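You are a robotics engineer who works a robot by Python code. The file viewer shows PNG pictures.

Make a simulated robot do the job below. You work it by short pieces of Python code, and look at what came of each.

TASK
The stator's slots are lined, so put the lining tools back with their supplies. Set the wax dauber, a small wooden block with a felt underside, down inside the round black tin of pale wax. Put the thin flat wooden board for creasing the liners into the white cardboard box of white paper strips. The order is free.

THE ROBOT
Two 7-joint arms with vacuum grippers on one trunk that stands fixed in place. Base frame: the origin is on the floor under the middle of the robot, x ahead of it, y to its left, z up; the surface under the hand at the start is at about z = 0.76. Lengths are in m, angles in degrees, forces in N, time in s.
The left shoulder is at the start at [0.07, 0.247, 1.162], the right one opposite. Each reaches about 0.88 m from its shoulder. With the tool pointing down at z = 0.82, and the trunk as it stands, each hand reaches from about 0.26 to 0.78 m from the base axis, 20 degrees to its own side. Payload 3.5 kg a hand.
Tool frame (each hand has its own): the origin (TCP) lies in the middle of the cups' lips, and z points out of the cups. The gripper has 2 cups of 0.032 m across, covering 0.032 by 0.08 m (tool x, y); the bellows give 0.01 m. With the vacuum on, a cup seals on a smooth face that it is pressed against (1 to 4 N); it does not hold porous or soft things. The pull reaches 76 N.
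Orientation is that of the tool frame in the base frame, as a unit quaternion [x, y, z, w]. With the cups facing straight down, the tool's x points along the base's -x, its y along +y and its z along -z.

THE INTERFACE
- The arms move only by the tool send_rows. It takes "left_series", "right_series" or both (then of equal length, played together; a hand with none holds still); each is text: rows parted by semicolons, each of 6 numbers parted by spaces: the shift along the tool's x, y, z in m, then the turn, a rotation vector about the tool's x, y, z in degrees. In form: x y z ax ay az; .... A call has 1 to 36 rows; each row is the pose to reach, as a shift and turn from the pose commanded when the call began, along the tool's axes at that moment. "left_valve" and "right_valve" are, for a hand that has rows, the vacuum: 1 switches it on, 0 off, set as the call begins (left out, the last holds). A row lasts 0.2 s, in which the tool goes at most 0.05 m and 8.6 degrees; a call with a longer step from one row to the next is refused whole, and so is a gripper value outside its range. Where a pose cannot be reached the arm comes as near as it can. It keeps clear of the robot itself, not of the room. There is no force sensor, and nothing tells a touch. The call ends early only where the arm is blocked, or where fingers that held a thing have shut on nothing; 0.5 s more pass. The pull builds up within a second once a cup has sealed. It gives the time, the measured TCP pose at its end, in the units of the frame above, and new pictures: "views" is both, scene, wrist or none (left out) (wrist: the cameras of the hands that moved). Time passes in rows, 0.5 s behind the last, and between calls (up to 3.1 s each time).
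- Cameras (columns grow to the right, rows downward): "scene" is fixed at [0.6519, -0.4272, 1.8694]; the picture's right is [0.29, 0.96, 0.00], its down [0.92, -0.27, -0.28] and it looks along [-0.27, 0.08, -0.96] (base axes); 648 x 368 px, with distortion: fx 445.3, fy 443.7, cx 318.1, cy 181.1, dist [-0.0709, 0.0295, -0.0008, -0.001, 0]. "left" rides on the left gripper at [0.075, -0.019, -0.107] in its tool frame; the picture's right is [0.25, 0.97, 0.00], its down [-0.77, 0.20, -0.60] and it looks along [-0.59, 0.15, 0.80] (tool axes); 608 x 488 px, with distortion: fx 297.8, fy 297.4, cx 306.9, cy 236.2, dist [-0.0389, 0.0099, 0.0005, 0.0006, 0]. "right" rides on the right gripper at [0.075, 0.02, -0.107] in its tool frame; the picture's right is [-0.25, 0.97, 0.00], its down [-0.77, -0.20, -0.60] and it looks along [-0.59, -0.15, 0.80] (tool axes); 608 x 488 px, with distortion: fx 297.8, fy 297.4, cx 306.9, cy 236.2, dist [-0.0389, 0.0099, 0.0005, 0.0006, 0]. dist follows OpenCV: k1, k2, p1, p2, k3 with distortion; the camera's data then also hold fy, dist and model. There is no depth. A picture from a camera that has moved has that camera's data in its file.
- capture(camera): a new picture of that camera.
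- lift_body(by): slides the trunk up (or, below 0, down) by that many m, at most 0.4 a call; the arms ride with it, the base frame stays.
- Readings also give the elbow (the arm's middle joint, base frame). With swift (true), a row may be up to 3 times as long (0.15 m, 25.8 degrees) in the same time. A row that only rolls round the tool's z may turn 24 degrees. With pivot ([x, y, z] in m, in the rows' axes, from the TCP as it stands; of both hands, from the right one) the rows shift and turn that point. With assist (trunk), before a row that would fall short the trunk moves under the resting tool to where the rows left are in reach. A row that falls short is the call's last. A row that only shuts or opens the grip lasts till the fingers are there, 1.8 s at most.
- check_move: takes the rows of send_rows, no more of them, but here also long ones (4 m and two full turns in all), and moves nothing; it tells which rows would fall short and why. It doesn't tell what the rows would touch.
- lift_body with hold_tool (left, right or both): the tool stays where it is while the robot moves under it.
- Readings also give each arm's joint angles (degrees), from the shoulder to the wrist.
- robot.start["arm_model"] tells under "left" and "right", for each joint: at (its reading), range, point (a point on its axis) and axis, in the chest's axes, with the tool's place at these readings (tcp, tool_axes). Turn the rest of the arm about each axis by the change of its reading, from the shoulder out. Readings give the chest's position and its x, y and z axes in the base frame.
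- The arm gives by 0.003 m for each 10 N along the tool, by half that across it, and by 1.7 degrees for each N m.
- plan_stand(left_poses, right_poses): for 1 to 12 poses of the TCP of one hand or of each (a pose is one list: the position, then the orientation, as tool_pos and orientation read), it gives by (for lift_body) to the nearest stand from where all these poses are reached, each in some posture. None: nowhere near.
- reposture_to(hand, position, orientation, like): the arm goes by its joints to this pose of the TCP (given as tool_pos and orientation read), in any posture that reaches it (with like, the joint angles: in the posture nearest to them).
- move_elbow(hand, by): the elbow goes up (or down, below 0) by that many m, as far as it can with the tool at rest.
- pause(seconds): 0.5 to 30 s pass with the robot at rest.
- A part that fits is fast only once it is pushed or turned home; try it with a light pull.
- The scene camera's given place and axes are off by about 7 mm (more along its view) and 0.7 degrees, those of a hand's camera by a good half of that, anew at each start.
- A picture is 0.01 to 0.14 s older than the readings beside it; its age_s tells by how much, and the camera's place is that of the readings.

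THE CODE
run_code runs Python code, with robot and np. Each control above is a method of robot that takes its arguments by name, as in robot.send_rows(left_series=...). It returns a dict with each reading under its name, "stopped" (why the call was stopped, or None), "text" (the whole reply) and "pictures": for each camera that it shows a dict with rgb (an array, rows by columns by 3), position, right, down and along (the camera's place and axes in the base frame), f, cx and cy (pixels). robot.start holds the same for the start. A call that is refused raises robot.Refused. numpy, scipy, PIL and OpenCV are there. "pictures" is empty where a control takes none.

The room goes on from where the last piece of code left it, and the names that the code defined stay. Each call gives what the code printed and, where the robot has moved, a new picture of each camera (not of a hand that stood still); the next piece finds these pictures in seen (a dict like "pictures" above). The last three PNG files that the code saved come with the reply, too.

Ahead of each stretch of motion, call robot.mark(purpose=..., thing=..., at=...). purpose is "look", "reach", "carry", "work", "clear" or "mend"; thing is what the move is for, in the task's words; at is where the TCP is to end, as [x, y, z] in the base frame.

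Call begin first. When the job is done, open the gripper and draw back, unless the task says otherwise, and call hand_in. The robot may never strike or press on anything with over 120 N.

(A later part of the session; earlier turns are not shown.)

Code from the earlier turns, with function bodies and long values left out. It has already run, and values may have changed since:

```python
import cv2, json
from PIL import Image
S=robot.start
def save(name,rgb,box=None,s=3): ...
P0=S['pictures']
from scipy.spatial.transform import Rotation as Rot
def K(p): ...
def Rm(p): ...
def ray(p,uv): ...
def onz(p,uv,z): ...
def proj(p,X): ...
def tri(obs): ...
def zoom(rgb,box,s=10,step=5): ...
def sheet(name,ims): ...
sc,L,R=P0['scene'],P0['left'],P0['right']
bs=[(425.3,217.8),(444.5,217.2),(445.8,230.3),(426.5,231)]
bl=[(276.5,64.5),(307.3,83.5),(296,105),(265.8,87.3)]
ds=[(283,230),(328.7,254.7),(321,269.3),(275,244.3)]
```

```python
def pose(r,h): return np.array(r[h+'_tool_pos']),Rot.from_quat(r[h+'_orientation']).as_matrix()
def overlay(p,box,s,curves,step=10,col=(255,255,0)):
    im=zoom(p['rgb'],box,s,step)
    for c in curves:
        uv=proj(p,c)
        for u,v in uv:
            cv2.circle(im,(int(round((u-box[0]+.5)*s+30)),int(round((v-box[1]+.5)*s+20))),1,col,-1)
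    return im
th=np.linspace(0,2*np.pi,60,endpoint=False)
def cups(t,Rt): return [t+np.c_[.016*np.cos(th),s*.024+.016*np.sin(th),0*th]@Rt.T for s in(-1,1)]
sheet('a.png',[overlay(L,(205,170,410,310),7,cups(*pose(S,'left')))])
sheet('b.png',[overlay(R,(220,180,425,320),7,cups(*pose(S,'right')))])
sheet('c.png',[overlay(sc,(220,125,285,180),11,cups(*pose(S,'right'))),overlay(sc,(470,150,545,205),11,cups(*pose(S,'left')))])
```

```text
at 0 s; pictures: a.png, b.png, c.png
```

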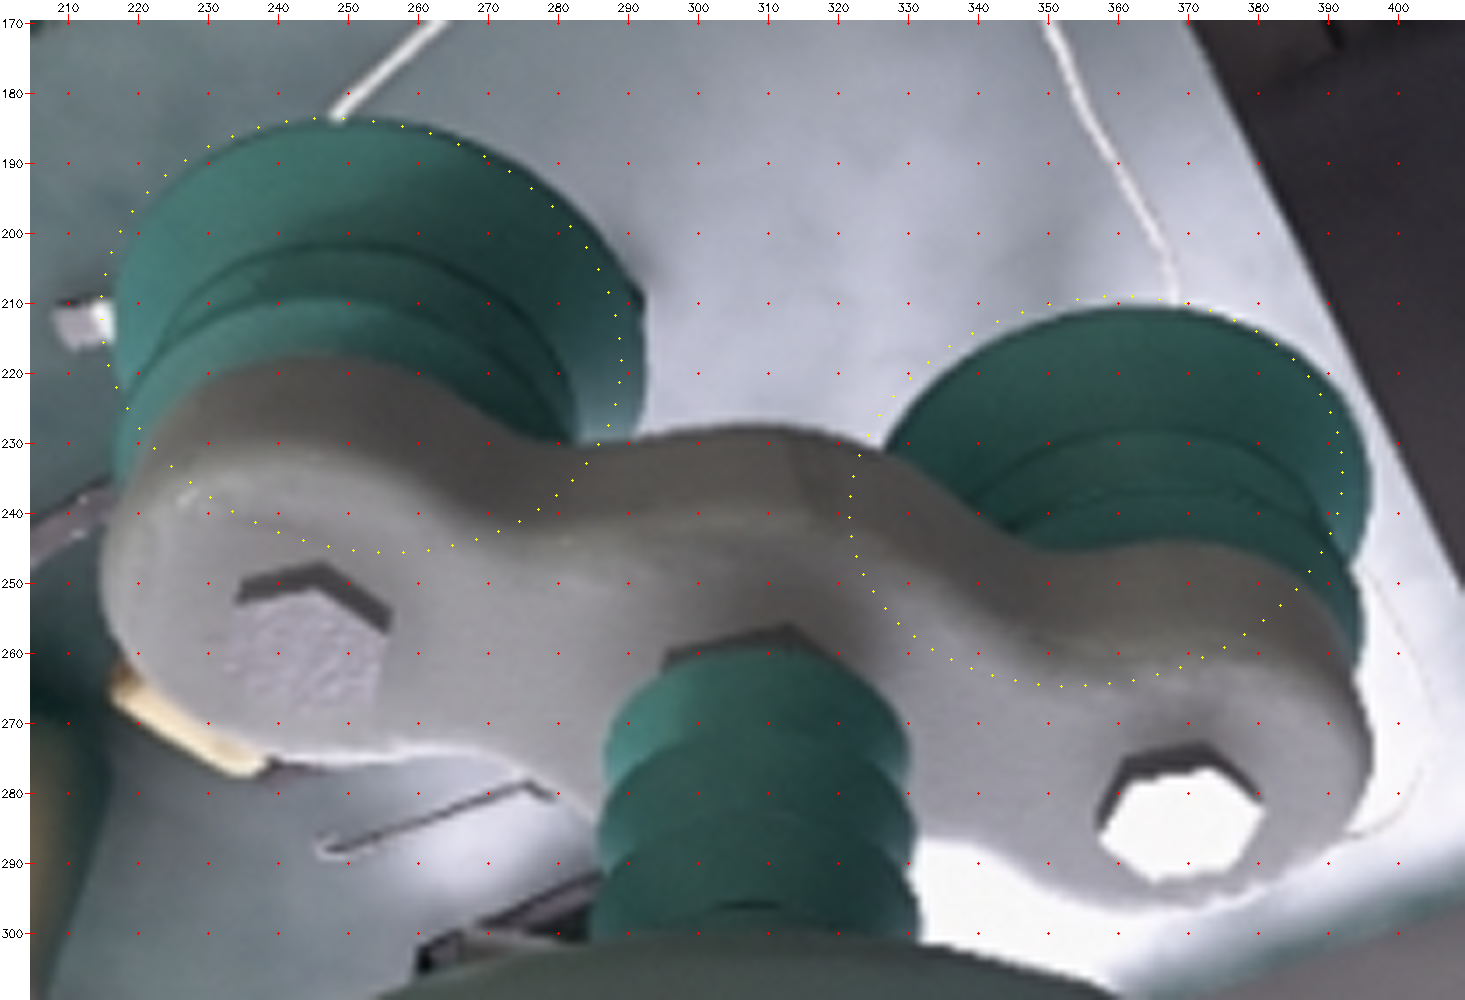

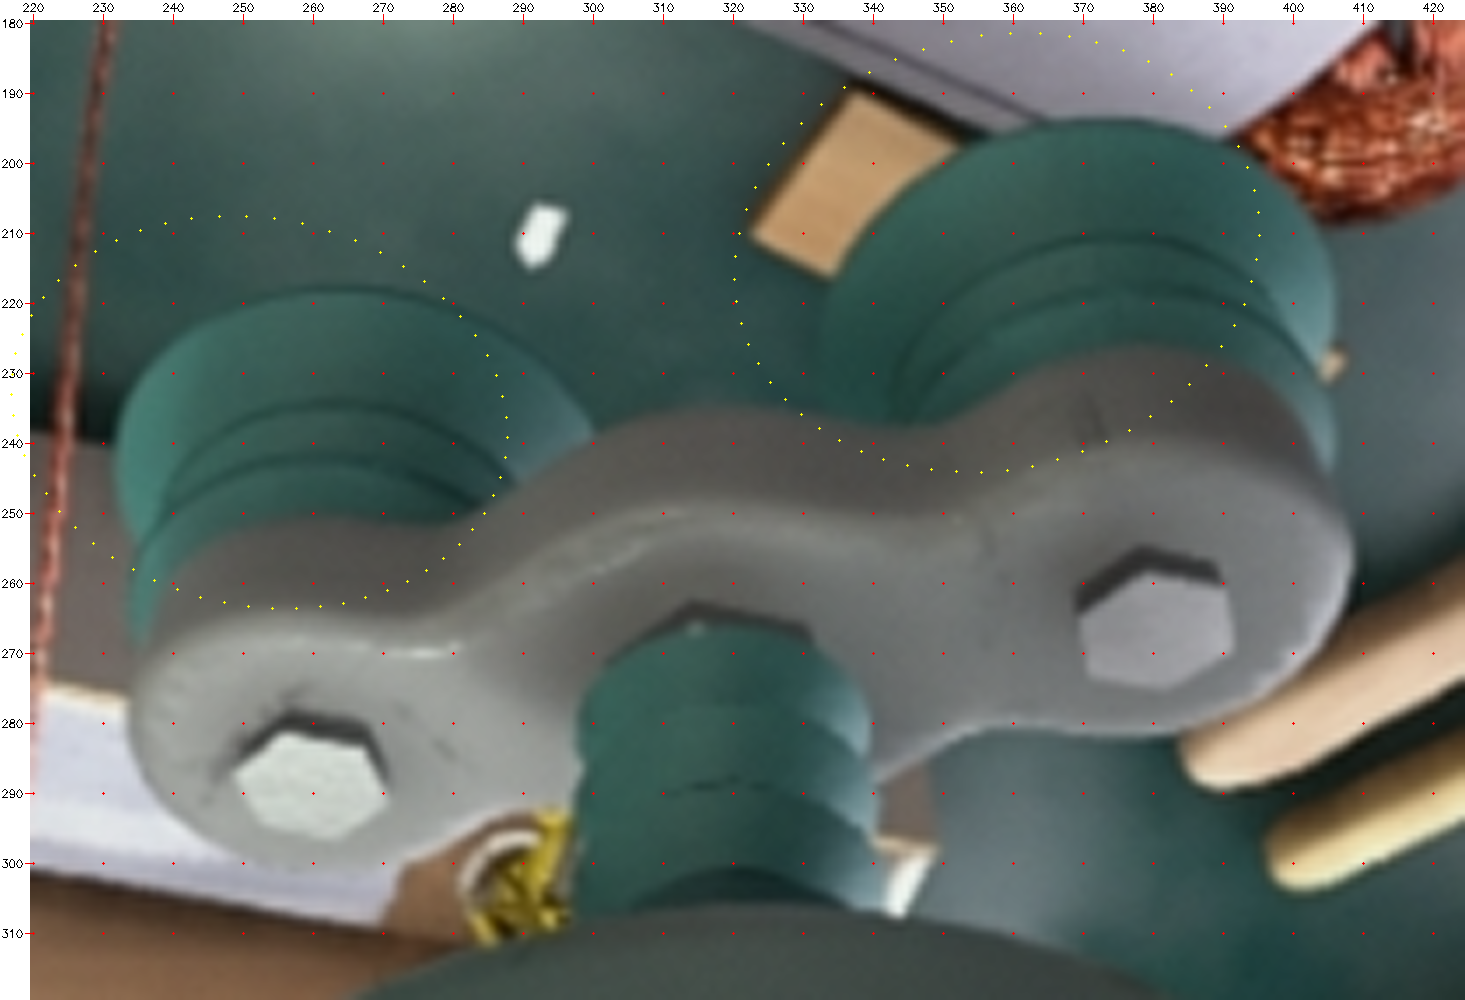

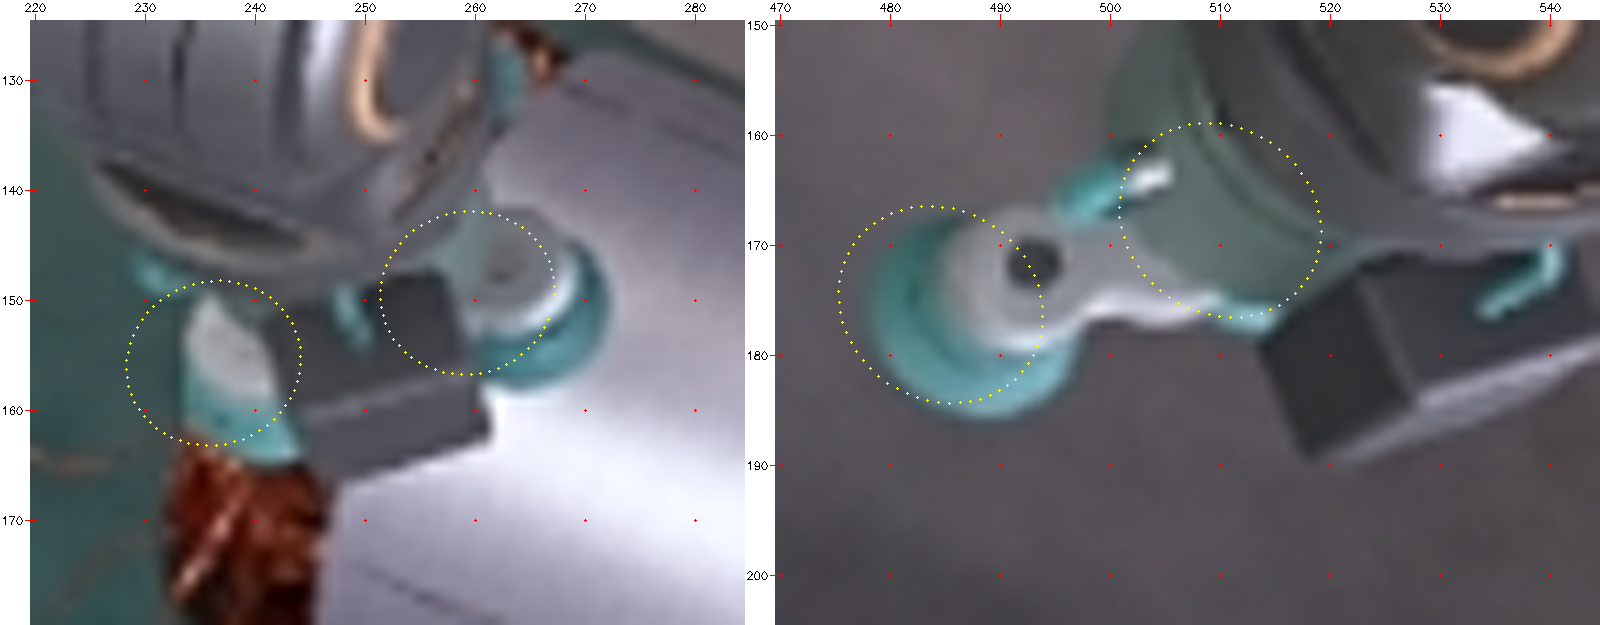

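```python
from scipy.optimize import least_squares
from scipy.ndimage import map_coordinates, gaussian_filter
def snap(rgb,pts,c,r=2.0):
    im=np.asarray(rgb).astype(float);out=[]
    for q in pts:
        q=np.array(q,float);n=q-np.array(c);n/=np.linalg.norm(n)
        s=np.linspace(-r,r,41);P=q+s[:,None]*n
        v=np.array([map_coordinates(im[...,k],[P[:,1],P[:,0]],order=3) for k in range(3)])
        g=np.linalg.norm(np.gradient(v,axis=1),axis=0);out.append(P[g.argmax()])
    return np.array(out)
rim={('left',-1):snap(L['rgb'],[(216.8,206),(220,199.3),(230,188.5),(240,184.5),(256,183.5),(270,188),(282,197.5),(292.7,220),(291.3,227)],(254,215),1.5),
('left',1):snap(L['rgb'],[(328,228),(340,216.3),(350,212),(363,210.3),(380,213.5),(390,221.3),(396,235),(394.5,244)],(360,238),1.5),
('right',-1):snap(R['rgb'],[(232.5,250),(231.5,242),(234,232.5),(240,225),(250,219.5),(263,217.5),(275,219.3),(290,227.5),(298,236)],(266,246),1.5),
('right',1):snap(R['rgb'],[(336,213),(341,206.3),(350,199.3),(360,194.8),(372,193.3),(385,195.5),(397,203),(404,212),(406,221)],(369,224),1.5)}
srim={('right',1):snap(sc['rgb'],[(270.5,146.5),(272,151),(270,155.5),(266,158),(263,158.2)],(264,151),1.2),
('right',-1):snap(sc['rgb'],[(233.4,158),(235,162),(238,164.3),(242,164.8)],(241,157.5),1.2),
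('left',-1):snap(sc['rgb'],[(480.5,170),(478.2,175),(479.5,181),(483,184.5),(488,185.8),(493,184.3),(496,181)],(487.5,177),1.2)}
# views: name -> (camera, picture, tool pose)
V={'s':('scene',sc),'l':('left',L),'r':('right',R)}
F={'b0':{'s':bs[0],'l':bl[0],'r':(603.5,190)},'b1':{'s':bs[1],'l':bl[1]},'b2':{'s':bs[2],'l':bl[2]},'b3':{'s':bs[3],'l':bl[3],'r':(591.3,210.5)},
'd0':{'s':ds[0],'r':(337.3,189.7)},'d1':{'s':ds[1],'l':(93.5,23),'r':(408,227.5)},'d2':{'s':ds[2],'l':(76,40.3)},'d3':{'s':ds[3],'r':(322.3,210.3)},
'w0':{'s':(244.5,215),'r':(263.8,157)},'w1':{'s':(226.7,227.3),'r':(233,178)},'w2':{'s':(258.3,246.7),'r':(292.3,210.2)},
'x0':{'s':(179.3,260.3),'r':(163.3,263)},'x3':{'s':(159.7,324.3),'r':(165.3,327.3)},'x1':{'s':(293,288.5),'l':(25.5,46.3),'r':(349.3,297.5)},
'y0':{'s':(388.4,340),'l':(157.2,182.7),'r':(449.3,314)},'y1':{'s':(418.5,297.3),'l':(216.3,160.5),'r':(516.8,273.7)},'y2':{'s':(407.7,281.8),'l':(209,136),'r':(510,263.2)},
'y3':{'s':(374.8,333),'l':(140.5,169),'r':(440.3,309.7)},
'k0':{'s':(387.3,253),'l':(192.3,81.3),'r':(503.3,232.5)},'k1':{'s':(360.6,278.2),'l':(137,94.3),'r':(447.5,261.5)},'k2':{'s':(353.9,284.8),'l':(123.6,98.2),'r':(434.5,268.5)},'k3':{'s':(398,272.7),'l':(197,118),'r':(504.6,255.6)},
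}
CI={'scene':0,'left':1,'right':2}
def corr(p,e):
    q=dict(p);M=Rm(p);q['position']=np.array(p['position'])+M@e[:3];M2=M@Rot.from_rotvec(e[3:]).as_matrix()
    q['right'],q['down'],q['along']=M2.T;return q
def rimres(p,t,Rt,s,pts):
    out=[]
    for uv in pts:
        o,d=ray(p,uv);o=Rt.T@(o-t);d=Rt.T@d;X=o-d*o[2]/d[2]
        out.append((np.hypot(X[0],X[1]-s*.024)-.016)/np.linalg.norm(X-o)*p['f'])
    return out
extra=[]
def BA(verbose=True):
    names=list(F);X0=[tri([(V[v][1],uv) for v,uv in F[n].items()])[0] for n in names]
    def res(x,det=False):
        E=x[:18].reshape(3,6);X=dict(zip(names,x[18:].reshape(-1,3)));r=[]
        C={v:corr(p,E[CI[c]]) for v,(c,p) in V.items()}
        for v in V:
            ns=[n for n in names if v in F[n]]
            if ns:
                e=proj(C[v],[X[n] for n in ns])-np.array([F[n][v] for n in ns]);r+=list((e/.5).ravel())
                if det: print(v,{n:np.round(k,1).tolist() for n,k in zip(ns,e)})
        for (h,s),pts in rim.items(): r+=list(np.array(rimres(C[h[0]],*pose(S,h),s,pts))/.7)
        for (h,s),pts in srim.items(): r+=list(np.array(rimres(C['s'],*pose(S,h),s,pts))/.7)
        r+=list(E[0]/np.array([.005,.005,.008,.008,.008,.008]))
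        for k in(1,2): r+=list(E[k]/np.array([.003,.003,.004,.005,.005,.005]))
        for f in extra: r+=list(f(X,C))
        return np.array(r)
    o=least_squares(res,np.r_[np.zeros(18),np.ravel(X0)],loss='soft_l1',f_scale=2,x_scale=.003)
    if verbose: res(o.x,True)
    sd=np.sqrt(np.diag(np.linalg.inv(o.jac.T@o.jac)))
    E=o.x[:18].reshape(3,6);X=dict(zip(names,o.x[18:].reshape(-1,3)))
    print('cost',o.cost);print(E)
    for n,s in zip(names,sd[18:].reshape(-1,3)): print(n,X[n],s)
    return E,X
extra=[lambda X,C:[(X['d%d'%i][2]-X['d0'][2])/.0003 for i in(1,2,3)]+[(X['b%d'%i][2]-X['b0'][2])/.0003 for i in(1,2,3)]+[(X[n][2]-X['x0'][2])/.001 for n in('x1','x3')]]
E,X=BA()
```

```text
s {'b0': [-0.5, 0.3], 'b1': [-0.0, -0.2], 'b2': [0.1, -0.0], 'b3': [-0.1, 0.0], 'd0': [0.2, 0.1], 'd1': [-0.3, 0.1], 'd2': [-0.2, -0.1], 'd3': [0.4, -0.6], 'w0': [0.5, -0.0], 'w1': [0.5, 0.0], 'w2': [0.3, -0.0], 'x0': [0.4, 0.9], 'x3': [0.2, 0.3], 'x1': [-0.3, -0.6], 'y0': [-0.8, 0.7], 'y1': [0.7, -1.0], 'y2': [-0.1, 0.2], 'y3': [-0.2, 0.2], 'k0': [-0.2, 0.1], 'k1': [-0.2, 0.1], 'k2': [-0.2, 0.3], 'k3': [-0.4, -0.1]}
l {'b0': [-0.7, 0.4], 'b1': [-0.0, 0.1], 'b2': [-0.1, -0.0], 'b3': [0.4, 0.1], 'd1': [0.6, -0.4], 'd2': [0.1, 0.1], 'x1': [-37.1, 4.6], 'y0': [-0.5, 0.3], 'y1': [0.7, -0.4], 'y2': [-0.2, 0.1], 'y3': [-0.1, -0.0], 'k0': [0.2, -0.2], 'k1': [0.3, -0.3], 'k2': [0.3, -0.5], 'k3': [0.5, -0.2]}
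r {'b0': [0.7, -0.4], 'b3': [-0.3, -0.1], 'd0': [-0.1, -0.0], 'd1': [-0.2, 0.7], 'd3': [-0.3, 0.4], 'w0': [-0.2, 0.0], 'w1': [-0.3, 0.0], 'w2': [-0.1, 0.0], 'x0': [-0.2, -0.5], 'x3': [-0.2, -0.3], 'x1': [1.9, -3.3], 'y0': [2.5, -1.4], 'y1': [-1.5, 2.7], 'y2': [0.2, -0.2], 'y3': [0.3, -0.2], 'k0': [-0.0, 0.2], 'k1': [-0.0, 0.3], 'k2': [0.1, 0.4], 'k3': [-0.1, 0.5]}
cost 240.24182964589875
[[-0.0032 -0.0033 -0.0068 -0.001  -0.006   0.0026]
 [-0.001  -0.      0.0015  0.0029 -0.0027 -0.0101]
 [-0.0069 -0.0035 -0.0042  0.0054  0.0079  0.0066]]
b0 [ 0.5151 -0.1202  0.7935] [0.0012 0.0012 0.0025]
b1 [ 0.5269 -0.0721  0.7935] [0.0013 0.0012 0.0025]
b2 [ 0.5592 -0.0808  0.7935] [0.0013 0.0012 0.0025]
b3 [ 0.5468 -0.1278  0.7936] [0.0012 0.0011 0.0025]
d0 [ 0.4375 -0.4653  0.7689] [0.0011 0.0011 0.0023]
d1 [ 0.5297 -0.3746  0.7689] [0.0012 0.0011 0.0023]
d2 [ 0.5582 -0.4031  0.7689] [0.0013 0.0013 0.0023]
d3 [ 0.4653 -0.4932  0.7689] [0.0013 0.0012 0.0023]
w0 [ 0.3699 -0.5492  0.7599] [0.0012 0.0014 0.0034]
w1 [ 0.3879 -0.6008  0.7583] [0.0012 0.0016 0.0032]
w2 [ 0.4588 -0.5364  0.7595] [0.0014 0.0013 0.003 ]
x0 [ 0.4512 -0.7169  0.8299] [0.0013 0.0018 0.0023]
x3 [ 0.5798 -0.791   0.8305] [0.0014 0.002  0.0023]
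x1 [ 0.5855 -0.4787  0.8276] [0.0017 0.0015 0.0029]
y0 [ 0.7663 -0.2995  0.7628] [0.0022 0.0015 0.0036]
y1 [ 0.6905 -0.1926  0.7654] [0.002  0.0014 0.0037]
y2 [ 0.6497 -0.2088  0.7686] [0.0016 0.0012 0.0029]
y3 [ 0.7403 -0.3242  0.7701] [0.0018 0.0013 0.003 ]
k0 [ 0.5687 -0.2357  0.7789] [0.0013 0.0011 0.0025]
k1 [ 0.608  -0.3175  0.7781] [0.0014 0.0011 0.0025]
k2 [ 0.6187 -0.3381  0.778 ] [0.0014 0.0011 0.0026]
k3 [ 0.6213 -0.2263  0.7772] [0.0014 0.0011 0.0027]
at 0 s; pictures: none, as the robot has not moved
```

```python
del F['x1']['l'],F['y0']['r'],F['y1']['r']
E,X=BA()
C={v:corr(p,E[CI[c]]) for v,(c,p) in V.items()}
print('box bottom corner L',onz(C['l'],(25.5,46.3),.761),' R',onz(C['r'],(181.5,230),.761))
print('box x2',onz(C['s'],(275.5,354),X['x0'][2]))
# tin
wax_s=snap(sc['rgb'],[(350.3+15.3*np.cos(a),182.6+14.5*np.sin(a)) for a in np.linspace(0,2*np.pi,16,endpoint=False)],(350.3,182.6),1.5)
wax_r=snap(R['rgb'],[(530,79),(534.5,86),(536.7,96),(535,107),(530,118),(524,127),(515,135),(505,140.3),(496,142.7)],(505,105),1.5)
rim_r=[(520,72.3),(530,74.5),(538,81),(542,90),(543,100),(540,112),(533,123.5),(523,134),(512,141.7),(500,146.3),(491,147.3),(512,73)]
def circ(obs):
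    def f(x): return [np.linalg.norm(onz(p,uv,x[2])[:2]-x[:2])-x[3] for p,pts in obs for uv in pts]
    o=least_squares(f,[.375,-.265,.78,.04]);return o.x,np.std(o.fun)
print('wax',circ([(C['s'],wax_s),(C['r'],wax_r)]))
print('rim',circ([(C['s'],[(334,182.5),(350.5,167),(367,182.5),(350.5,197.5)]),(C['r'],rim_r)]))
for z in(.775,.78,.785,.79,.795):
    P=np.array([onz(C['r'],uv,z)[:2] for uv in rim_r]);o=least_squares(lambda x:np.linalg.norm(P-x[:2],axis=1)-x[2],[.37,-.26,.04]);print(z,o.x,onz(C['s'],(350.3,182.6),z))
# wire
ws=np.array([(238,169),(232,179),(227,193),(223,206),(218,220),(212,234),(207,243),(200,253),(192,263),(186,270)])
wr=np.array([(247,139),(238,155),(232,178),(228,200),(225,230),(222,260),(219,285),(215,308),(209,326),(201,340),(192,348),(182,354)])
def dens(w): 
    t=np.linspace(0,len(w)-1,120);return np.c_[np.interp(t,range(len(w)),w[:,0]),np.interp(t,range(len(w)),w[:,1])]
for b in wr:
    c=[(tri([(C['s'],a),(C['r'],b)]),a) for a in dens(ws)];c=min(c,key=lambda k:k[0][1][0]);print(b,c[1],c[0][0],round(c[0][1][0],4))
```

```text
s {'b0': [-0.4, 0.3], 'b1': [0.1, -0.1], 'b2': [0.2, 0.1], 'b3': [0.0, 0.0], 'd0': [0.1, 0.4], 'd1': [-0.1, 0.0], 'd2': [0.0, -0.4], 'd3': [0.4, -0.2], 'w0': [0.1, -0.0], 'w1': [0.2, 0.0], 'w2': [0.0, -0.0], 'x0': [0.4, 0.4], 'x3': [0.3, 0.2], 'x1': [-1.4, -0.0], 'y0': [-0.2, -0.1], 'y1': [0.2, 0.1], 'y2': [0.0, 0.1], 'y3': [-0.0, 0.1], 'k0': [-0.1, 0.0], 'k1': [-0.0, 0.1], 'k2': [-0.0, 0.3], 'k3': [-0.3, -0.2]}
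l {'b0': [-0.6, 0.3], 'b1': [-0.1, 0.0], 'b2': [-0.1, -0.1], 'b3': [0.5, -0.0], 'd1': [0.1, -0.1], 'd2': [-0.1, 0.2], 'y0': [0.1, 0.2], 'y1': [-0.1, -0.1], 'y2': [-0.2, 0.1], 'y3': [-0.2, 0.2], 'k0': [0.1, -0.1], 'k1': [0.0, -0.1], 'k2': [0.1, -0.2], 'k3': [0.4, -0.1]}
r {'b0': [0.6, -0.3], 'b3': [-0.4, -0.0], 'd0': [-0.1, -0.2], 'd1': [-0.0, 0.2], 'd3': [-0.2, 0.1], 'w0': [-0.0, 0.0], 'w1': [-0.1, 0.0], 'w2': [-0.0, 0.0], 'x0': [-0.2, -0.2], 'x3': [-0.2, -0.1], 'x1': [0.6, 0.1], 'y2': [0.1, -0.2], 'y3': [0.2, -0.3], 'k0': [-0.0, 0.1], 'k1': [0.0, 0.1], 'k2': [0.1, 0.1], 'k3': [-0.2, 0.5]}
cost 30.62795054087691
[[-0.0051 -0.0056 -0.0084 -0.0037 -0.004   0.0032]
 [-0.0014 -0.0004  0.0018  0.0006  0.0002 -0.0058]
 [-0.0066 -0.0034 -0.0043  0.0053  0.0056  0.0016]]
b0 [ 0.5159 -0.1184  0.7894] [0.0012 0.0012 0.0023]
b1 [ 0.5279 -0.0701  0.7893] [0.0013 0.0012 0.0023]
b2 [ 0.5605 -0.0789  0.7893] [0.0014 0.0012 0.0023]
b3 [ 0.5478 -0.1261  0.7894] [0.0013 0.0011 0.0023]
d0 [ 0.4387 -0.4661  0.7655] [0.0012 0.0011 0.0022]
d1 [ 0.5305 -0.3742  0.7655] [0.0012 0.001  0.0022]
d2 [ 0.5587 -0.4023  0.7655] [0.0013 0.0012 0.0023]
d3 [ 0.4667 -0.4941  0.7655] [0.0012 0.0012 0.0023]
w0 [ 0.3703 -0.5505  0.7588] [0.0012 0.0013 0.0034]
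w1 [ 0.3883 -0.602   0.7579] [0.0012 0.0016 0.0032]
w2 [ 0.4595 -0.5374  0.7583] [0.0014 0.0013 0.003 ]
x0 [ 0.4511 -0.7166  0.8324] [0.0011 0.0017 0.002 ]
x3 [ 0.5802 -0.791   0.8325] [0.0014 0.002  0.0022]
x1 [ 0.5872 -0.4818  0.8318] [0.0014 0.0013 0.002 ]
y0 [ 0.767  -0.2973  0.7599] [0.002  0.0014 0.0034]
y1 [ 0.6945 -0.1932  0.759 ] [0.0019 0.0013 0.0036]
y2 [ 0.6512 -0.2077  0.7648] [0.0016 0.0011 0.0028]
y3 [ 0.742  -0.3237  0.7669] [0.0018 0.0012 0.0029]
k0 [ 0.5698 -0.2347  0.7752] [0.0013 0.001  0.0024]
k1 [ 0.6091 -0.3169  0.7747] [0.0014 0.0011 0.0024]
k2 [ 0.6198 -0.3376  0.7746] [0.0014 0.0011 0.0025]
k3 [ 0.6225 -0.2253  0.7736] [0.0014 0.0011 0.0026]
box bottom corner L [ 0.5854 -0.479   0.761 ]  R [ 0.448  -0.7129  0.761 ]
box x2 [ 0.7152 -0.5555  0.8324]
wax (array([ 0.3739, -0.2685,  0.7886,  0.0379]), np.float64(0.000470440652369684))
rim (array([ 0.3745, -0.2687,  0.7959,  0.0403]), np.float64(0.0006429923661503774))
0.775 [ 0.3831 -0.256   0.0421] [ 0.3702 -0.2665  0.775 ]
0.78 [ 0.3811 -0.2588  0.0415] [ 0.3715 -0.2673  0.78  ]
0.785 [ 0.3791 -0.2617  0.041 ] [ 0.3727 -0.268   0.785 ]
0.79 [ 0.3771 -0.2645  0.0404] [ 0.374  -0.2688  0.79  ]
0.795 [ 0.375  -0.2673  0.0398] [ 0.3753 -0.2695  0.795 ]
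[247 139] [238. 169.] [ 0.2996 -0.5217  0.9112] 0.0007
[238 155] [234.8235 174.2941] [ 0.3097 -0.5324  0.9114] 0.0
[232 178] [231.7059 179.8235] [ 0.3233 -0.5413  0.92  ] 0.0
[228 200] [228.6807 188.2941] [ 0.3408 -0.5524  0.9202] 0.0001
[225 230] [225.9244 196.4958] [ 0.361  -0.5612  0.9322] 0.0
[222 260] [222.4958 207.4118] [ 0.3851 -0.573   0.9403] 0.0
[219 285] [219.4706 215.8824] [ 0.4041 -0.5821  0.9502] 0.0
[215 308] [215.6807 225.4118] [ 0.4238 -0.5933  0.9579] 0.0
[209 326] [210.5294 236.6471] [ 0.4444 -0.6088  0.9599] 0.0001
[201 340] [204.5294 246.5294] [ 0.4613 -0.6253  0.9615] 0.0001
[192 348] [197.3109 256.3613] [ 0.4764 -0.6448  0.958 ] 0.0002
[182 354] [189.6303 265.7647] [ 0.4901 -0.6656  0.9537] 0.0001
at 0 s; pictures: none, as the robot has not moved
```

```python
print('plate',onz(C['s'],(239.5,206),.765),onz(C['s'],(286.5,226.5),.765))
sil=[('s',(270,128)),('s',(308,142)),('s',(249,187.5)),('s',(283,201)),('r',(272,156.5)),('r',(360,193)),('r',(437,0)),('r',(472,25))]
def f(x):
    a=np.array([np.cos(x[3]),np.sin(x[3]),0]);c=np.array([x[0],-.45,x[1]]);r=[]
    for v,uv in sil:
        o,d=ray(C[v],uv);n=np.cross(a,d);n/=np.linalg.norm(n);r.append(abs(n@(o-c))-x[2])
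    return r
o=least_squares(f,[.33,.87,.08,2.1]);print(o.x,o.fun)
sa=np.array([np.cos(o.x[3]),np.sin(o.x[3]),0]);scn=np.array([o.x[0],-.45,o.x[1]]);sr=o.x[2];sn=np.array([sa[1],-sa[0],0])
for uv in [(298,206),(303,200),(310,192),(318,175),(324,155),(322,147),(286,201),(247,186),(232,172),(240,183)]:
    for z in (scn[2],scn[2]+.05):
        q=onz(C['s'],uv,z);print(uv,q,round((q-scn)@sa,3),round((q-scn)@sn,3))
sheet('a.png',[zoom(sc['rgb'],(465,20,625,205),6,10),zoom(sc['rgb'],(195,20,295,180),6,10)])
def Ryaw(a): return Rot.from_euler('z',a,degrees=True).as_matrix()@np.diag([-1.,1,-1])
def Q(a): return Rot.from_matrix(Ryaw(a)).as_quat().tolist()
B=np.array([X['b%d'%i] for i in range(4)]);bc=B.mean(0);bax=(B[1]-B[0]+B[2]-B[3]);print(bc,np.degrees(np.arctan2(bax[1],bax[0])))
D=np.array([X['d%d'%i] for i in range(4)]);dc=D.mean(0);dax=(D[1]-D[0]+D[2]-D[3]);print(dc,np.degrees(np.arctan2(dax[1],dax[0])))
for uv in [(193.5,268.5),(251.5,282),(237.5,338),(177,322)]: print(onz(C['s'],uv,.77))
```

```text
plate [ 0.3451 -0.5565  0.765 ] [ 0.4314 -0.4552  0.765 ]
[0.3307 0.908  0.0348 2.3847] [ 0.0204  0.003  -0.0049  0.017   0.0151 -0.0074 -0.0303 -0.013 ]
(298, 206) [ 0.4217 -0.4149  0.908 ] -0.042 0.088
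(298, 206) [ 0.4334 -0.4158  0.958 ] -0.051 0.095
(303, 200) [ 0.4117 -0.4004  0.908 ] -0.025 0.092
(303, 200) [ 0.4238 -0.402   0.958 ] -0.035 0.099
(310, 192) [ 0.3984 -0.3801  0.908 ] -0.001 0.097
(310, 192) [ 0.4112 -0.3827  0.958 ] -0.012 0.104
(318, 175) [ 0.3651 -0.3513  0.908 ] 0.043 0.095
(318, 175) [ 0.3797 -0.3554  0.958 ] 0.029 0.102
(324, 155) [ 0.3228 -0.3241  0.908 ] 0.092 0.086
(324, 155) [ 0.3395 -0.3296  0.958 ] 0.076 0.094
(322, 147) [ 0.3026 -0.3227  0.908 ] 0.108 0.073
(322, 147) [ 0.3204 -0.3283  0.958 ] 0.091 0.081
(286, 201) [ 0.4029 -0.4375  0.908 ] -0.044 0.059
(286, 201) [ 0.4155 -0.4372  0.958 ] -0.053 0.068
(247, 186) [ 0.3436 -0.5128  0.908 ] -0.053 -0.037
(247, 186) [ 0.3592 -0.5086  0.958 ] -0.061 -0.023
(232, 172) [ 0.3012 -0.5376  0.908 ] -0.039 -0.084
(232, 172) [ 0.3191 -0.5321  0.958 ] -0.048 -0.068
(240, 183) [ 0.3321 -0.5263  0.908 ] -0.053 -0.055
(240, 183) [ 0.3483 -0.5214  0.958 ] -0.062 -0.04
[ 0.538  -0.0984  0.7894] 75.41116712216402
[ 0.4986 -0.4342  0.7655] 44.973951619361884
[ 0.4681 -0.7044  0.77  ]
[ 0.5407 -0.5745  0.77  ]
[ 0.6587 -0.64    0.77  ]
[ 0.582  -0.7714  0.77  ]
at 0 s; pictures: a.png
```

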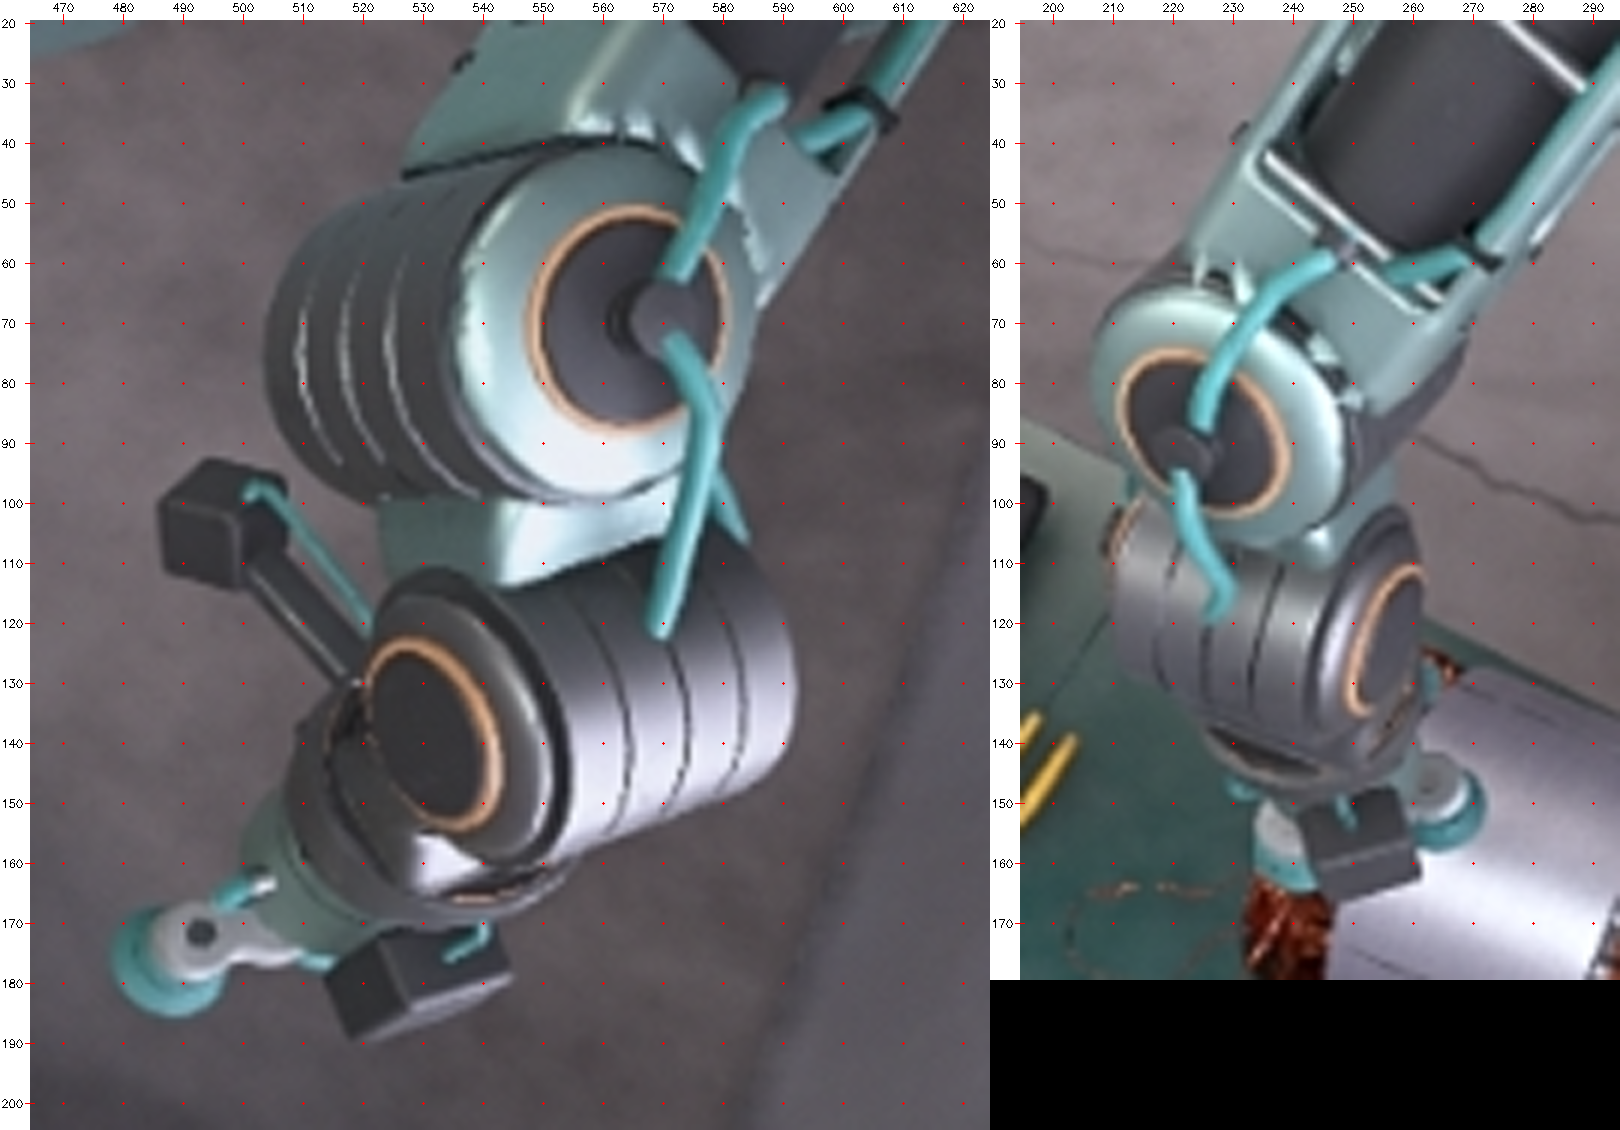

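```python
o=least_squares(f,[.31,.87,.08,.86]);print(o.x,o.fun)
sa=np.array([np.cos(o.x[3]),np.sin(o.x[3]),0]);scn=np.array([o.x[0],-.45,o.x[1]]);sr=o.x[2];sn=np.array([sa[1],-sa[0],0])
for uv in [(298,206),(303,200),(310,192),(318,175),(324,155),(322,147),(286,201),(247,186),(232,172),(240,183)]:
    for z in (scn[2],scn[2]+.05):
        q=onz(C['s'],uv,z);print(uv,q,round((q-scn)@sa,3),round((q-scn)@sn,3))
tin=np.array([.3742,-.2686,.7886])
def rows(t0,R0,poses):
    out=[]
    for t,Rt in poses:
        d=R0.T@(np.array(t)-t0);a=Rot.from_matrix(R0.T@Rt).as_rotvec(degrees=True)
        out.append(' '.join('%.5f'%v for v in d)+' '+' '.join('%.3f'%v for v in a))
    return '; '.join(out)
for h in('left','right'):
    for nm,p,a in [('block',bc,-14.6),('tin',tin+[0,.02,.03],-14.6),('tin',tin+[0,.02,.03],-60),('board',dc,-45),('box',[.58,-.665,.78],-30)]:
        print(h,nm,robot.plan_stand(**{h+'_poses':[list(map(float,p))+Q(a)]})['text'])
t0,R0=pose(S,'left')
print(robot.check_move(left_series=rows(t0,R0,[(bc+[.006,.023,.08],Ryaw(-14.6)),(bc+[.006,.023,0],Ryaw(-14.6)),(bc+[.006,.023,.08],Ryaw(-14.6)),(tin+[.006,.023,.08],Ryaw(-14.6)),(tin+[.006,.023,.03],Ryaw(-14.6))]))['text'])
t0,R0=pose(S,'right')
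print(robot.check_move(right_series=rows(t0,R0,[(dc+[0,0,.26],Ryaw(-45)),(dc,Ryaw(-45)),(dc+[0.04,0,.12],Ryaw(-45)),([.58,-.665,.88],Ryaw(-30)),([.58,-.665,.78],Ryaw(-30))]))['text'])
```

```text
[0.284  0.8597 0.0771 0.8989] [-0.0008 -0.0006 -0.0004  0.0001 -0.0001  0.0005  0.0013  0.0002]
(298, 206) [ 0.4105 -0.4141  0.8597] 0.107 0.077
(298, 206) [ 0.4221 -0.415   0.9097] 0.113 0.086
(303, 200) [ 0.4    -0.3988  0.8597] 0.112 0.059
(303, 200) [ 0.4121 -0.4004  0.9097] 0.119 0.069
(310, 192) [ 0.386  -0.3775  0.8597] 0.12 0.035
(310, 192) [ 0.3988 -0.3802  0.9097] 0.126 0.046
(318, 175) [ 0.3511 -0.3473  0.8597] 0.122 -0.011
(318, 175) [ 0.3657 -0.3514  0.9097] 0.128 0.003
(324, 155) [ 0.3067 -0.3187  0.8597] 0.117 -0.064
(324, 155) [ 0.3234 -0.3242  0.9097] 0.123 -0.047
(322, 147) [ 0.2855 -0.3173  0.8597] 0.105 -0.081
(322, 147) [ 0.3032 -0.3229  0.9097] 0.111 -0.064
(286, 201) [ 0.3907 -0.4378  0.8597] 0.076 0.076
(286, 201) [ 0.4033 -0.4375  0.9097] 0.084 0.086
(247, 186) [ 0.3285 -0.5169  0.8597] -0.025 0.076
(247, 186) [ 0.3441 -0.5127  0.9097] -0.012 0.086
(232, 172) [ 0.284  -0.5429  0.8597] -0.073 0.058
(232, 172) [ 0.3019 -0.5374  0.9097] -0.057 0.068
(240, 183) [ 0.3164 -0.5311  0.8597] -0.043 0.076
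(240, 183) [ 0.3327 -0.5262  0.9097] -0.029 0.085
left block by: -0.1
left tin by: None
left tin by: None
left board by: None
left box by: None
right block by: 0.0
right tin by: 0.0
right tin by: 0.0
right board by: 0.0
right box by: None
left hand would fall short: row 4, 5 (row 4: joint 2, 5 at its end (1 is at the shoulder); short by 0.094 m and 0.0 degrees; no clear posture reaches the last pose from here; it does with the tool turned by [-15.0, 4.0, 0.0] degrees about the base axes; with assist the robot looks for a place from which the rows are in reach)
every row is in reach
at 0 s; pictures: scene
```

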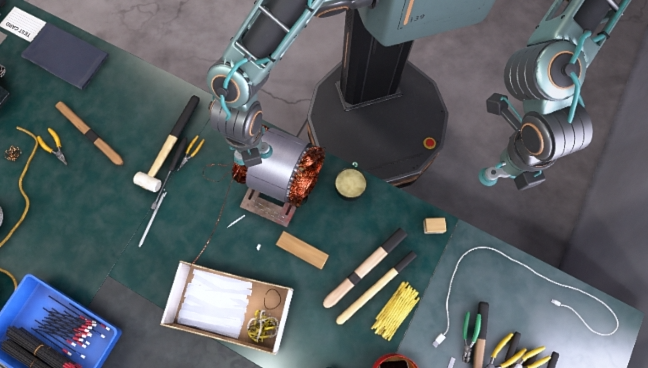

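```python
AM=S['arm_model']
def fk(h,q,chest):
    m=AM[h];T=np.eye(4);pts=[]
    for i in range(7):
        p=np.array(m['point'][i]);pts.append(T[:3,:3]@p+T[:3,3])
        Ri=Rot.from_rotvec(np.array(m['axis'][i])*np.radians(q[i]-m['at'][i])).as_matrix()
        Ti=np.eye(4);Ti[:3,:3]=Ri;Ti[:3,3]=p-Ri@p;T=T@Ti
    return T[:3,:3]@m['tcp']+T[:3,3]+chest,T[:3,:3]@np.array(m['tool_axes']).T,np.array(pts)+chest
def ik(h,t,Rt,q0,chest):
    lo,hi=np.array(AM[h]['range']).T
    def f(q):
        a,b,_=fk(h,q,chest);return np.r_[(a-t)*1000,Rot.from_matrix(b.T@Rt).as_rotvec()*300,(q-q0)*.02]
    o=least_squares(f,np.clip(q0,lo+.01,hi-.01),bounds=(lo,hi));return o.x,np.linalg.norm(o.fun[:3])
ch=np.array(S['chest position'])
bu=(X['x1']-X['x0'])*[1,1,0];bu/=np.linalg.norm(bu);bv=np.array([bu[1],-bu[0],0])
place=X['x0']+.105*bu+.082*bv;place[2]=.78;print(place,np.degrees(np.arctan2(bu[1],bu[0])))
route=[(dc+[-.03,0,.25],-35),(dc+[0,0,.07],-45),(dc,-45),(dc+[.03,-.01,.11],-42),([.57,-.55,.88],-35),(place+[0,0,.1],-30),(place,-30),(place+[0,0,.1],-30),([.58,-.5,.89],-25),([.56,-.3,.88],-20),(bc+[.006,.023,.06],-14.6),(bc+[.006,.023,0],-14.6),(bc+[.006,.023,.08],-14.6),(tin+[.006,.023,.08],-14.6),(tin+[.006,.023,.03],-14.6)]
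q=np.array(S['right_joint angles'])
for p,a in route:
    q,e=ik('right',np.array(p),Ryaw(a),q,ch);pts=fk('right',q,ch)[2];print(np.array(p),np.round(q),round(e,1),pts[3],pts[4])
print(robot.check_move(right_series=rows(t0,R0,[(p,Ryaw(a)) for p,a in route]))['text'])
```

```text
[ 0.5747 -0.6669  0.78  ] 59.89608005993212
[ 0.4686 -0.4342  1.0155] [146.   4. -32. 111. -18. -37.  16.] 0.0 [ 0.2879 -0.2903  1.4444] [ 0.4247 -0.4191  1.2677]
[ 0.4986 -0.4342  0.8355] [121.  12. -23. 101. -15. -20.  28.] 0.0 [ 0.3807 -0.3315  1.3197] [ 0.4728 -0.4264  1.0983]
[ 0.4986 -0.4342  0.7655] [111.  14. -20.  95. -14. -16.  29.] 0.0 [ 0.4014 -0.3409  1.2603] [ 0.4783 -0.4284  1.0302]
[ 0.5286 -0.4442  0.8755] [124.  11. -24.  95. -16. -28.  27.] 0.0 [ 0.3727 -0.329   1.336 ] [ 0.4932 -0.4345  1.1339]
[ 0.57 -0.55  0.88] [117.  22. -27.  72. -21. -42.  18.] 0.0 [ 0.3727 -0.3937  1.2855] [ 0.5206 -0.5345  1.1278]
[ 0.5747 -0.6669  0.88  ] [105.  37. -21.  41. -22. -59.   8.] 0.0 [ 0.3446 -0.4723  1.2066] [ 0.513  -0.6422  1.1102]
[ 0.5747 -0.6669  0.78  ] [ 84.  40.  -5.  25. -17. -60.   5.] 0.0 [ 0.3382 -0.4769  1.1065] [ 0.5139 -0.6388  1.0093]
[ 0.5747 -0.6669  0.88  ] [106.  38. -19.  42. -18. -59.   5.] 0.0 [ 0.3443 -0.4721  1.2094] [ 0.5146 -0.6384  1.1101]
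[ 0.58 -0.5   0.89] [120.  19. -21.  78. -12. -41.   6.] 0.0 [ 0.3722 -0.3728  1.3082] [ 0.532  -0.4837  1.1388]
[ 0.56 -0.3   0.88] [126.   1.  -9.  97.  -7. -28.  17.] 0.0 [ 0.3769 -0.2598  1.3473] [ 0.5232 -0.2982  1.1384]
[ 0.544  -0.0754  0.8494] [123. -17.  10.  93.  -1. -28.  35.] 0.0 [ 0.3714 -0.1342  1.3205] [ 0.5103 -0.0879  1.1082]
[ 0.544  -0.0754  0.7894] [114. -18.   8.  89.  -0. -24.  35.] 0.0 [ 0.3906 -0.1302  1.2722] [ 0.5147 -0.086   1.0505]
[ 0.544  -0.0754  0.8694] [125. -17.  10.  94.  -1. -29.  35.] 0.0 [ 0.3641 -0.1364  1.3354] [ 0.5086 -0.0886  1.1272]
[ 0.3802 -0.2456  0.8686] [134.  -4.  -3. 134.  -5.  -1.  15.] 0.0 [ 0.3455 -0.2245  1.3911] [ 0.3795 -0.2456  1.1363]
[ 0.3802 -0.2456  0.8186] [125.  -4.  -3. 130.  -4.   5.  15.] 0.0 [ 0.379  -0.2254  1.343 ] [ 0.3873 -0.2455  1.086 ]
right hand would fall short: row 11, 12, 13, 14 (row 11: the arm would meet the other arm; short by 0.07 m and 2.0 degrees; another posture of the arm reaches the last pose; with assist the robot looks for a place from which the rows are in reach)
at 0 s; pictures: scene
```

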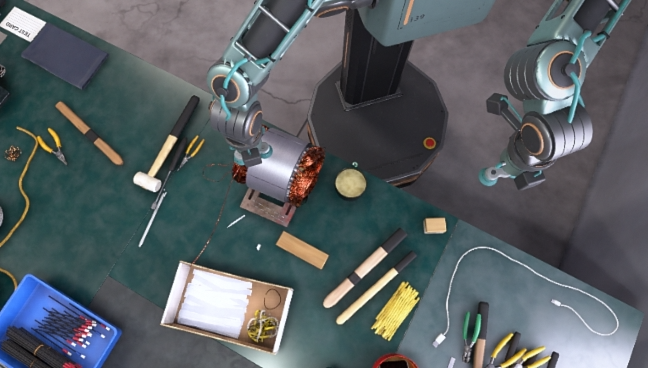

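```python
wire=np.array([[.2996,-.5217,.911],[.3408,-.5524,.92],[.361,-.5612,.932],[.3851,-.573,.94],[.4041,-.5821,.95],[.4238,-.5933,.958],[.4444,-.6088,.96],[.4613,-.6253,.9615],[.4764,-.6448,.958],[.4901,-.6656,.954]])
tt=np.linspace(0,9,60);wire=np.c_[[np.interp(tt,range(10),wire[:,k]) for k in range(3)]].T
def axes(h,q):
    m=AM[h];T=np.eye(3);o=[]
    for i in range(7):
        o.append(T@m['axis'][i]);T=T@Rot.from_rotvec(np.array(m['axis'][i])*np.radians(q[i]-m['at'][i])).as_matrix()
    return np.array(o)
def dcyl(P,c,a,r,hl):
    d=P-c;s=d@a;rr=np.linalg.norm(d-np.outer(s,a),axis=1);u=np.c_[rr-r,abs(s)-hl]
    return (np.linalg.norm(np.maximum(u,0),axis=1)+np.minimum(u.max(1),0)).min()
def clear(q,P,ch=ch):
    t,Rt,p=fk('right',q,ch);A=axes('right',q);fa=p[4]-p[3]
    return np.round([dcyl(P,(p[3]+p[4])/2,fa/np.linalg.norm(fa),.045,np.linalg.norm(fa)/2),dcyl(P,p[4],A[4],.04,.048),dcyl(P,p[5],A[5],.038,.045),np.linalg.norm(P-(t+Rt@[.08,.02,-.115]),axis=1).min()-.022],3)
q0=np.array([105,37,-21,41,-22,-59,8.])
for u in(.105,.125,.14,.155):
    for v in(.04,.06,.08,.1):
        p=X['x0']+u*bu+v*bv;p[2]=.778
        q,e=ik('right',p,Ryaw(-30),q0,ch);print(u,v,p,np.round(q),round(e,1),clear(q,wire))
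sheet('a.png',[zoom(R['rgb'],(175,255,300,325),11,5)])
```

```text
0.105 0.04 [ 0.5383 -0.6458  0.778 ] [ 98.  36. -20.  51. -22. -44.   7.] 0.0 [0.029 0.006 0.001 0.056]
0.105 0.06 [ 0.5556 -0.6558  0.778 ] [ 93.  38. -16.  41. -22. -50.   8.] 0.0 [0.023 0.006 0.021 0.059]
0.105 0.08 [ 0.573  -0.6659  0.778 ] [ 85.  40.  -6.  26. -18. -59.   6.] 0.0 [0.017 0.003 0.039 0.061]
0.105 0.1 [ 0.5903 -0.6759  0.778 ] [ 76.  39.   9.  10.  -0. -68.  -9.] 6.6 [0.02  0.009 0.04  0.064]
0.125 0.04 [ 0.5484 -0.6285  0.778 ] [ 99.  34. -20.  53. -21. -43.   8.] 0.0 [0.037 0.014 0.012 0.067]
0.125 0.06 [ 0.5657 -0.6385  0.778 ] [ 94.  36. -16.  43. -21. -49.  10.] 0.0 [0.031 0.014 0.026 0.071]
0.125 0.08 [ 0.583  -0.6486  0.778 ] [ 87.  38.  -8.  29. -18. -57.   8.] 0.0 [0.028 0.012 0.044 0.075]
0.125 0.1 [ 0.6003 -0.6586  0.778 ] [ 76.  37.   9.  10.  -0. -68.  -8.] 4.6 [0.031 0.026 0.049 0.078]
0.14 0.04 [ 0.5559 -0.6155  0.778 ] [ 99.  33. -20.  54. -20. -43.   9.] 0.0 [0.044 0.021 0.025 0.077]
0.14 0.06 [ 0.5732 -0.6256  0.778 ] [ 95.  34. -16.  44. -21. -48.  10.] 0.0 [0.039 0.021 0.035 0.081]
0.14 0.08 [ 0.5905 -0.6356  0.778 ] [ 88.  36.  -9.  31. -19. -56.  10.] 0.0 [0.037 0.02  0.05  0.086]
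0.14 0.1 [ 0.6078 -0.6456  0.778 ] [ 76.  36.   8.  10.  -0. -68.  -6.] 3.3 [0.041 0.038 0.059 0.089]
0.155 0.04 [ 0.5634 -0.6026  0.778 ] [ 99.  31. -19.  54. -20. -42.  10.] 0.0 [0.053 0.03  0.038 0.088]
0.155 0.06 [ 0.5807 -0.6126  0.778 ] [ 95.  33. -16.  45. -20. -48.  11.] 0.0 [0.049 0.031 0.047 0.092]
0.155 0.08 [ 0.598  -0.6226  0.778 ] [ 89.  35. -10.  32. -19. -55.  11.] 0.0 [0.048 0.03  0.06  0.097]
0.155 0.1 [ 0.6153 -0.6327  0.778 ] [ 76.  35.   8.  11.  -0. -68.  -5.] 2.2 [0.051 0.05  0.07  0.101]
at 0 s; pictures: a.png
```

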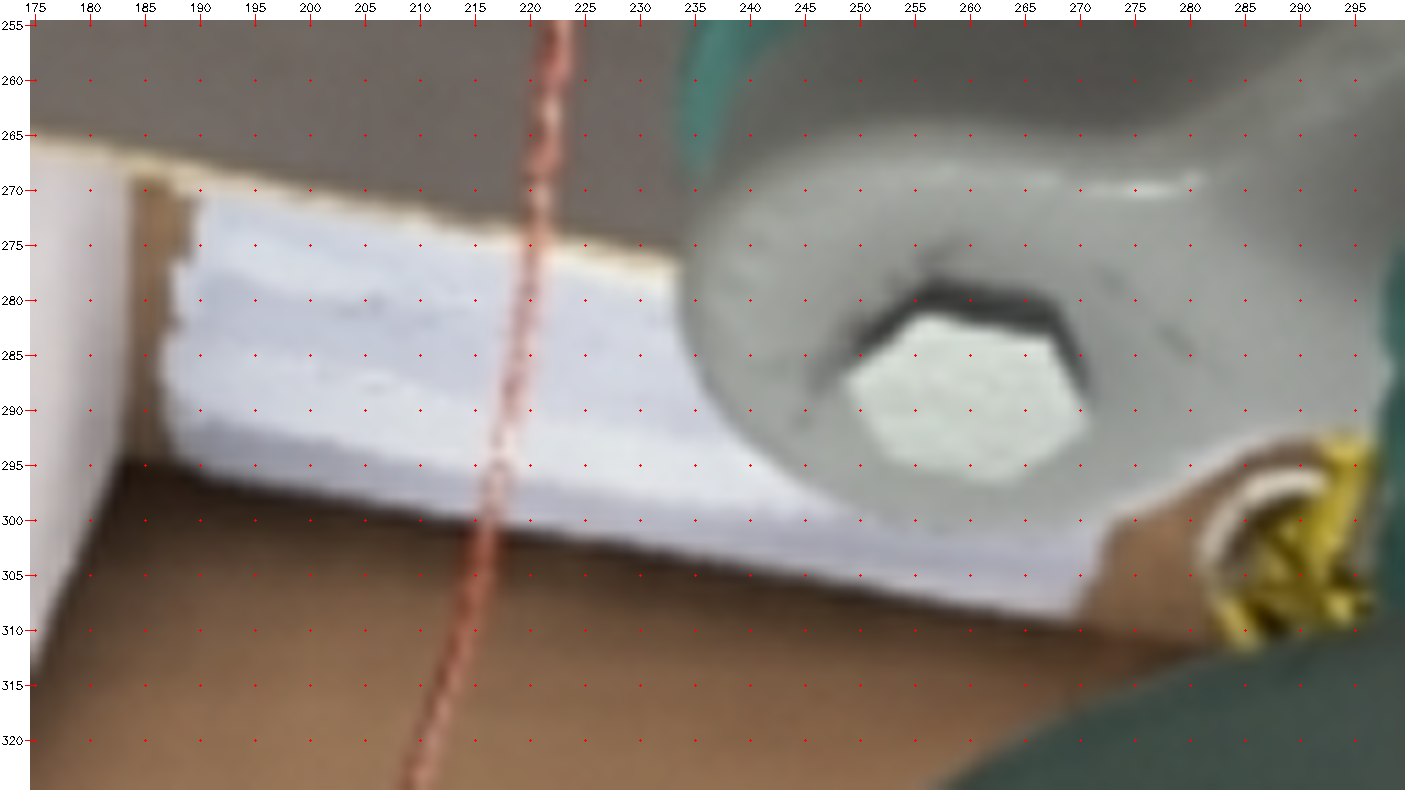

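```python
from scipy.interpolate import BSpline
cmd={h:(np.array(S[h+'_tool_pos']),0.) for h in('left','right')}
def path(h,ctrl,yaw,vmax=.045,n=None,nmin=3):
    t0,a0=cmd[h];P=np.array([t0]+[np.array(c,float) for c in ctrl]);k=min(2,len(P)-1)
    kn=np.r_[[0]*k,np.linspace(0,1,len(P)-k+1),[1]*k];c=BSpline(kn,P,k)(np.linspace(0,1,600))
    s=np.r_[0,np.cumsum(np.linalg.norm(np.diff(c,axis=0),axis=1))]
    def prof(n):
        w=np.minimum(np.minimum(np.arange(n)+.6,n-np.arange(n)-.5)/2.5,1);return np.cumsum(w)/w.sum(),w.max()/w.sum()
    if n is None:
        n=nmin
        while prof(n)[1]*s[-1]>vmax or prof(n)[1]*abs(yaw-a0)>8: n+=1
    f=prof(n)[0]
    return [(np.array([np.interp(x*s[-1],s,c[:,j]) for j in range(3)]),a0+(yaw-a0)*x) for x in f]
def ser(h,pl): return rows(cmd[h][0],Ryaw(cmd[h][1]),[(p,Ryaw(a)) for p,a in pl])
def go(right=None,left=None,**kw):
    global last
    pls={h:p for h,p in(('right',right),('left',left)) if p}
    last=robot.send_rows(**{h+'_series':ser(h,p) for h,p in pls.items()},**kw)
    for h,p in pls.items(): cmd[h]=p[-1];print(h,'cmd',p[-1])
    print(last['text']);return last
stat=np.array([scn+s*sa+.082*(np.cos(a)*sn+np.sin(a)*np.array([0,0,1])) for s in np.linspace(-.075,.125,15) for a in np.linspace(0,2*np.pi,30)])
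du=dax/np.linalg.norm(dax);du[2]=0
g=dc+.015*du
pl=path('right',[[.47,-.435,1.025],g+[0,0,.17],g+[0,0,.06]],-45)
q=np.array(S['right_joint angles'])
for p,a in pl:
    q,e=ik('right',p,Ryaw(a),q,ch);print(p,round(a),clear(q,stat),round(dcyl(np.r_[stat,wire],p+[0,0,.08],np.array([0,0,1.]),.042,.08),3))
print(robot.check_move(right_series=ser('right',pl))['text'])
robot.mark(purpose='reach',thing='thin flat wooden board',at=[float(v) for v in g])
r=go(pl)
```

```text
[ 0.3272 -0.4729  1.0255] -1 [0.312 0.284 0.239 0.178] 0.084
[ 0.3519 -0.4664  1.0248] -5 [0.309 0.282 0.241 0.177] 0.085
[ 0.3905 -0.4561  1.022 ] -10 [0.305 0.278 0.241 0.173] 0.087
[ 0.4287 -0.4459  1.016 ] -15 [0.299 0.273 0.24  0.169] 0.089
[ 0.4653 -0.436   1.0035] -20 [0.289 0.264 0.237 0.16 ] 0.089
[ 0.4915 -0.4287  0.9756] -25 [0.266 0.242 0.22  0.138] 0.078
[ 0.5017 -0.4258  0.9371] -30 [0.236 0.212 0.19  0.108] 0.06
[ 0.5066 -0.4244  0.8974] -36 [0.204 0.18  0.16  0.08 ] 0.048
[ 0.5088 -0.4237  0.8575] -41 [0.173 0.148 0.13  0.06 ] 0.043
[ 0.5092 -0.4236  0.8335] -44 [0.153 0.129 0.113 0.052] 0.044
[ 0.5093 -0.4236  0.8255] -45 [0.147 0.123 0.108 0.052] 0.044
every row is in reach
right cmd (array([ 0.5093, -0.4236,  0.8255]), np.float64(-45.0))
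t: 2.6
left_tool_pos: [0.5233, -0.0692, 1.1521]
left_orientation: [-0.001, 1.0, 0.0, 0.001]
left_joint angles: [140.7, -14.9, 51.8, 69.3, 56.4, -63.2, -3.5]
left_elbow: [0.2996, 0.1332, 1.4145]
right_tool_pos: [0.511, -0.422, 0.8272]
right_orientation: [0.383, 0.924, -0.001, -0.001]
right_joint angles: [119.4, 10.2, -22.2, 98.6, -15.3, -20.9, 30.8]
right_elbow: [0.3886, -0.3221, 1.3097]
right joints allow a turn about the tool's z of: [170.0, -230.0]
trunk travel left (down, up): [-0.658, 0.182]
chest position: [0.0004, -0.0005, 1.1627]
chest axes: [[1.0, 0.0, -0.0003], [0.0, 1.0, 0.0001], [0.0003, -0.0001, 1.0]]
at 3 s; pictures: scene, right
```

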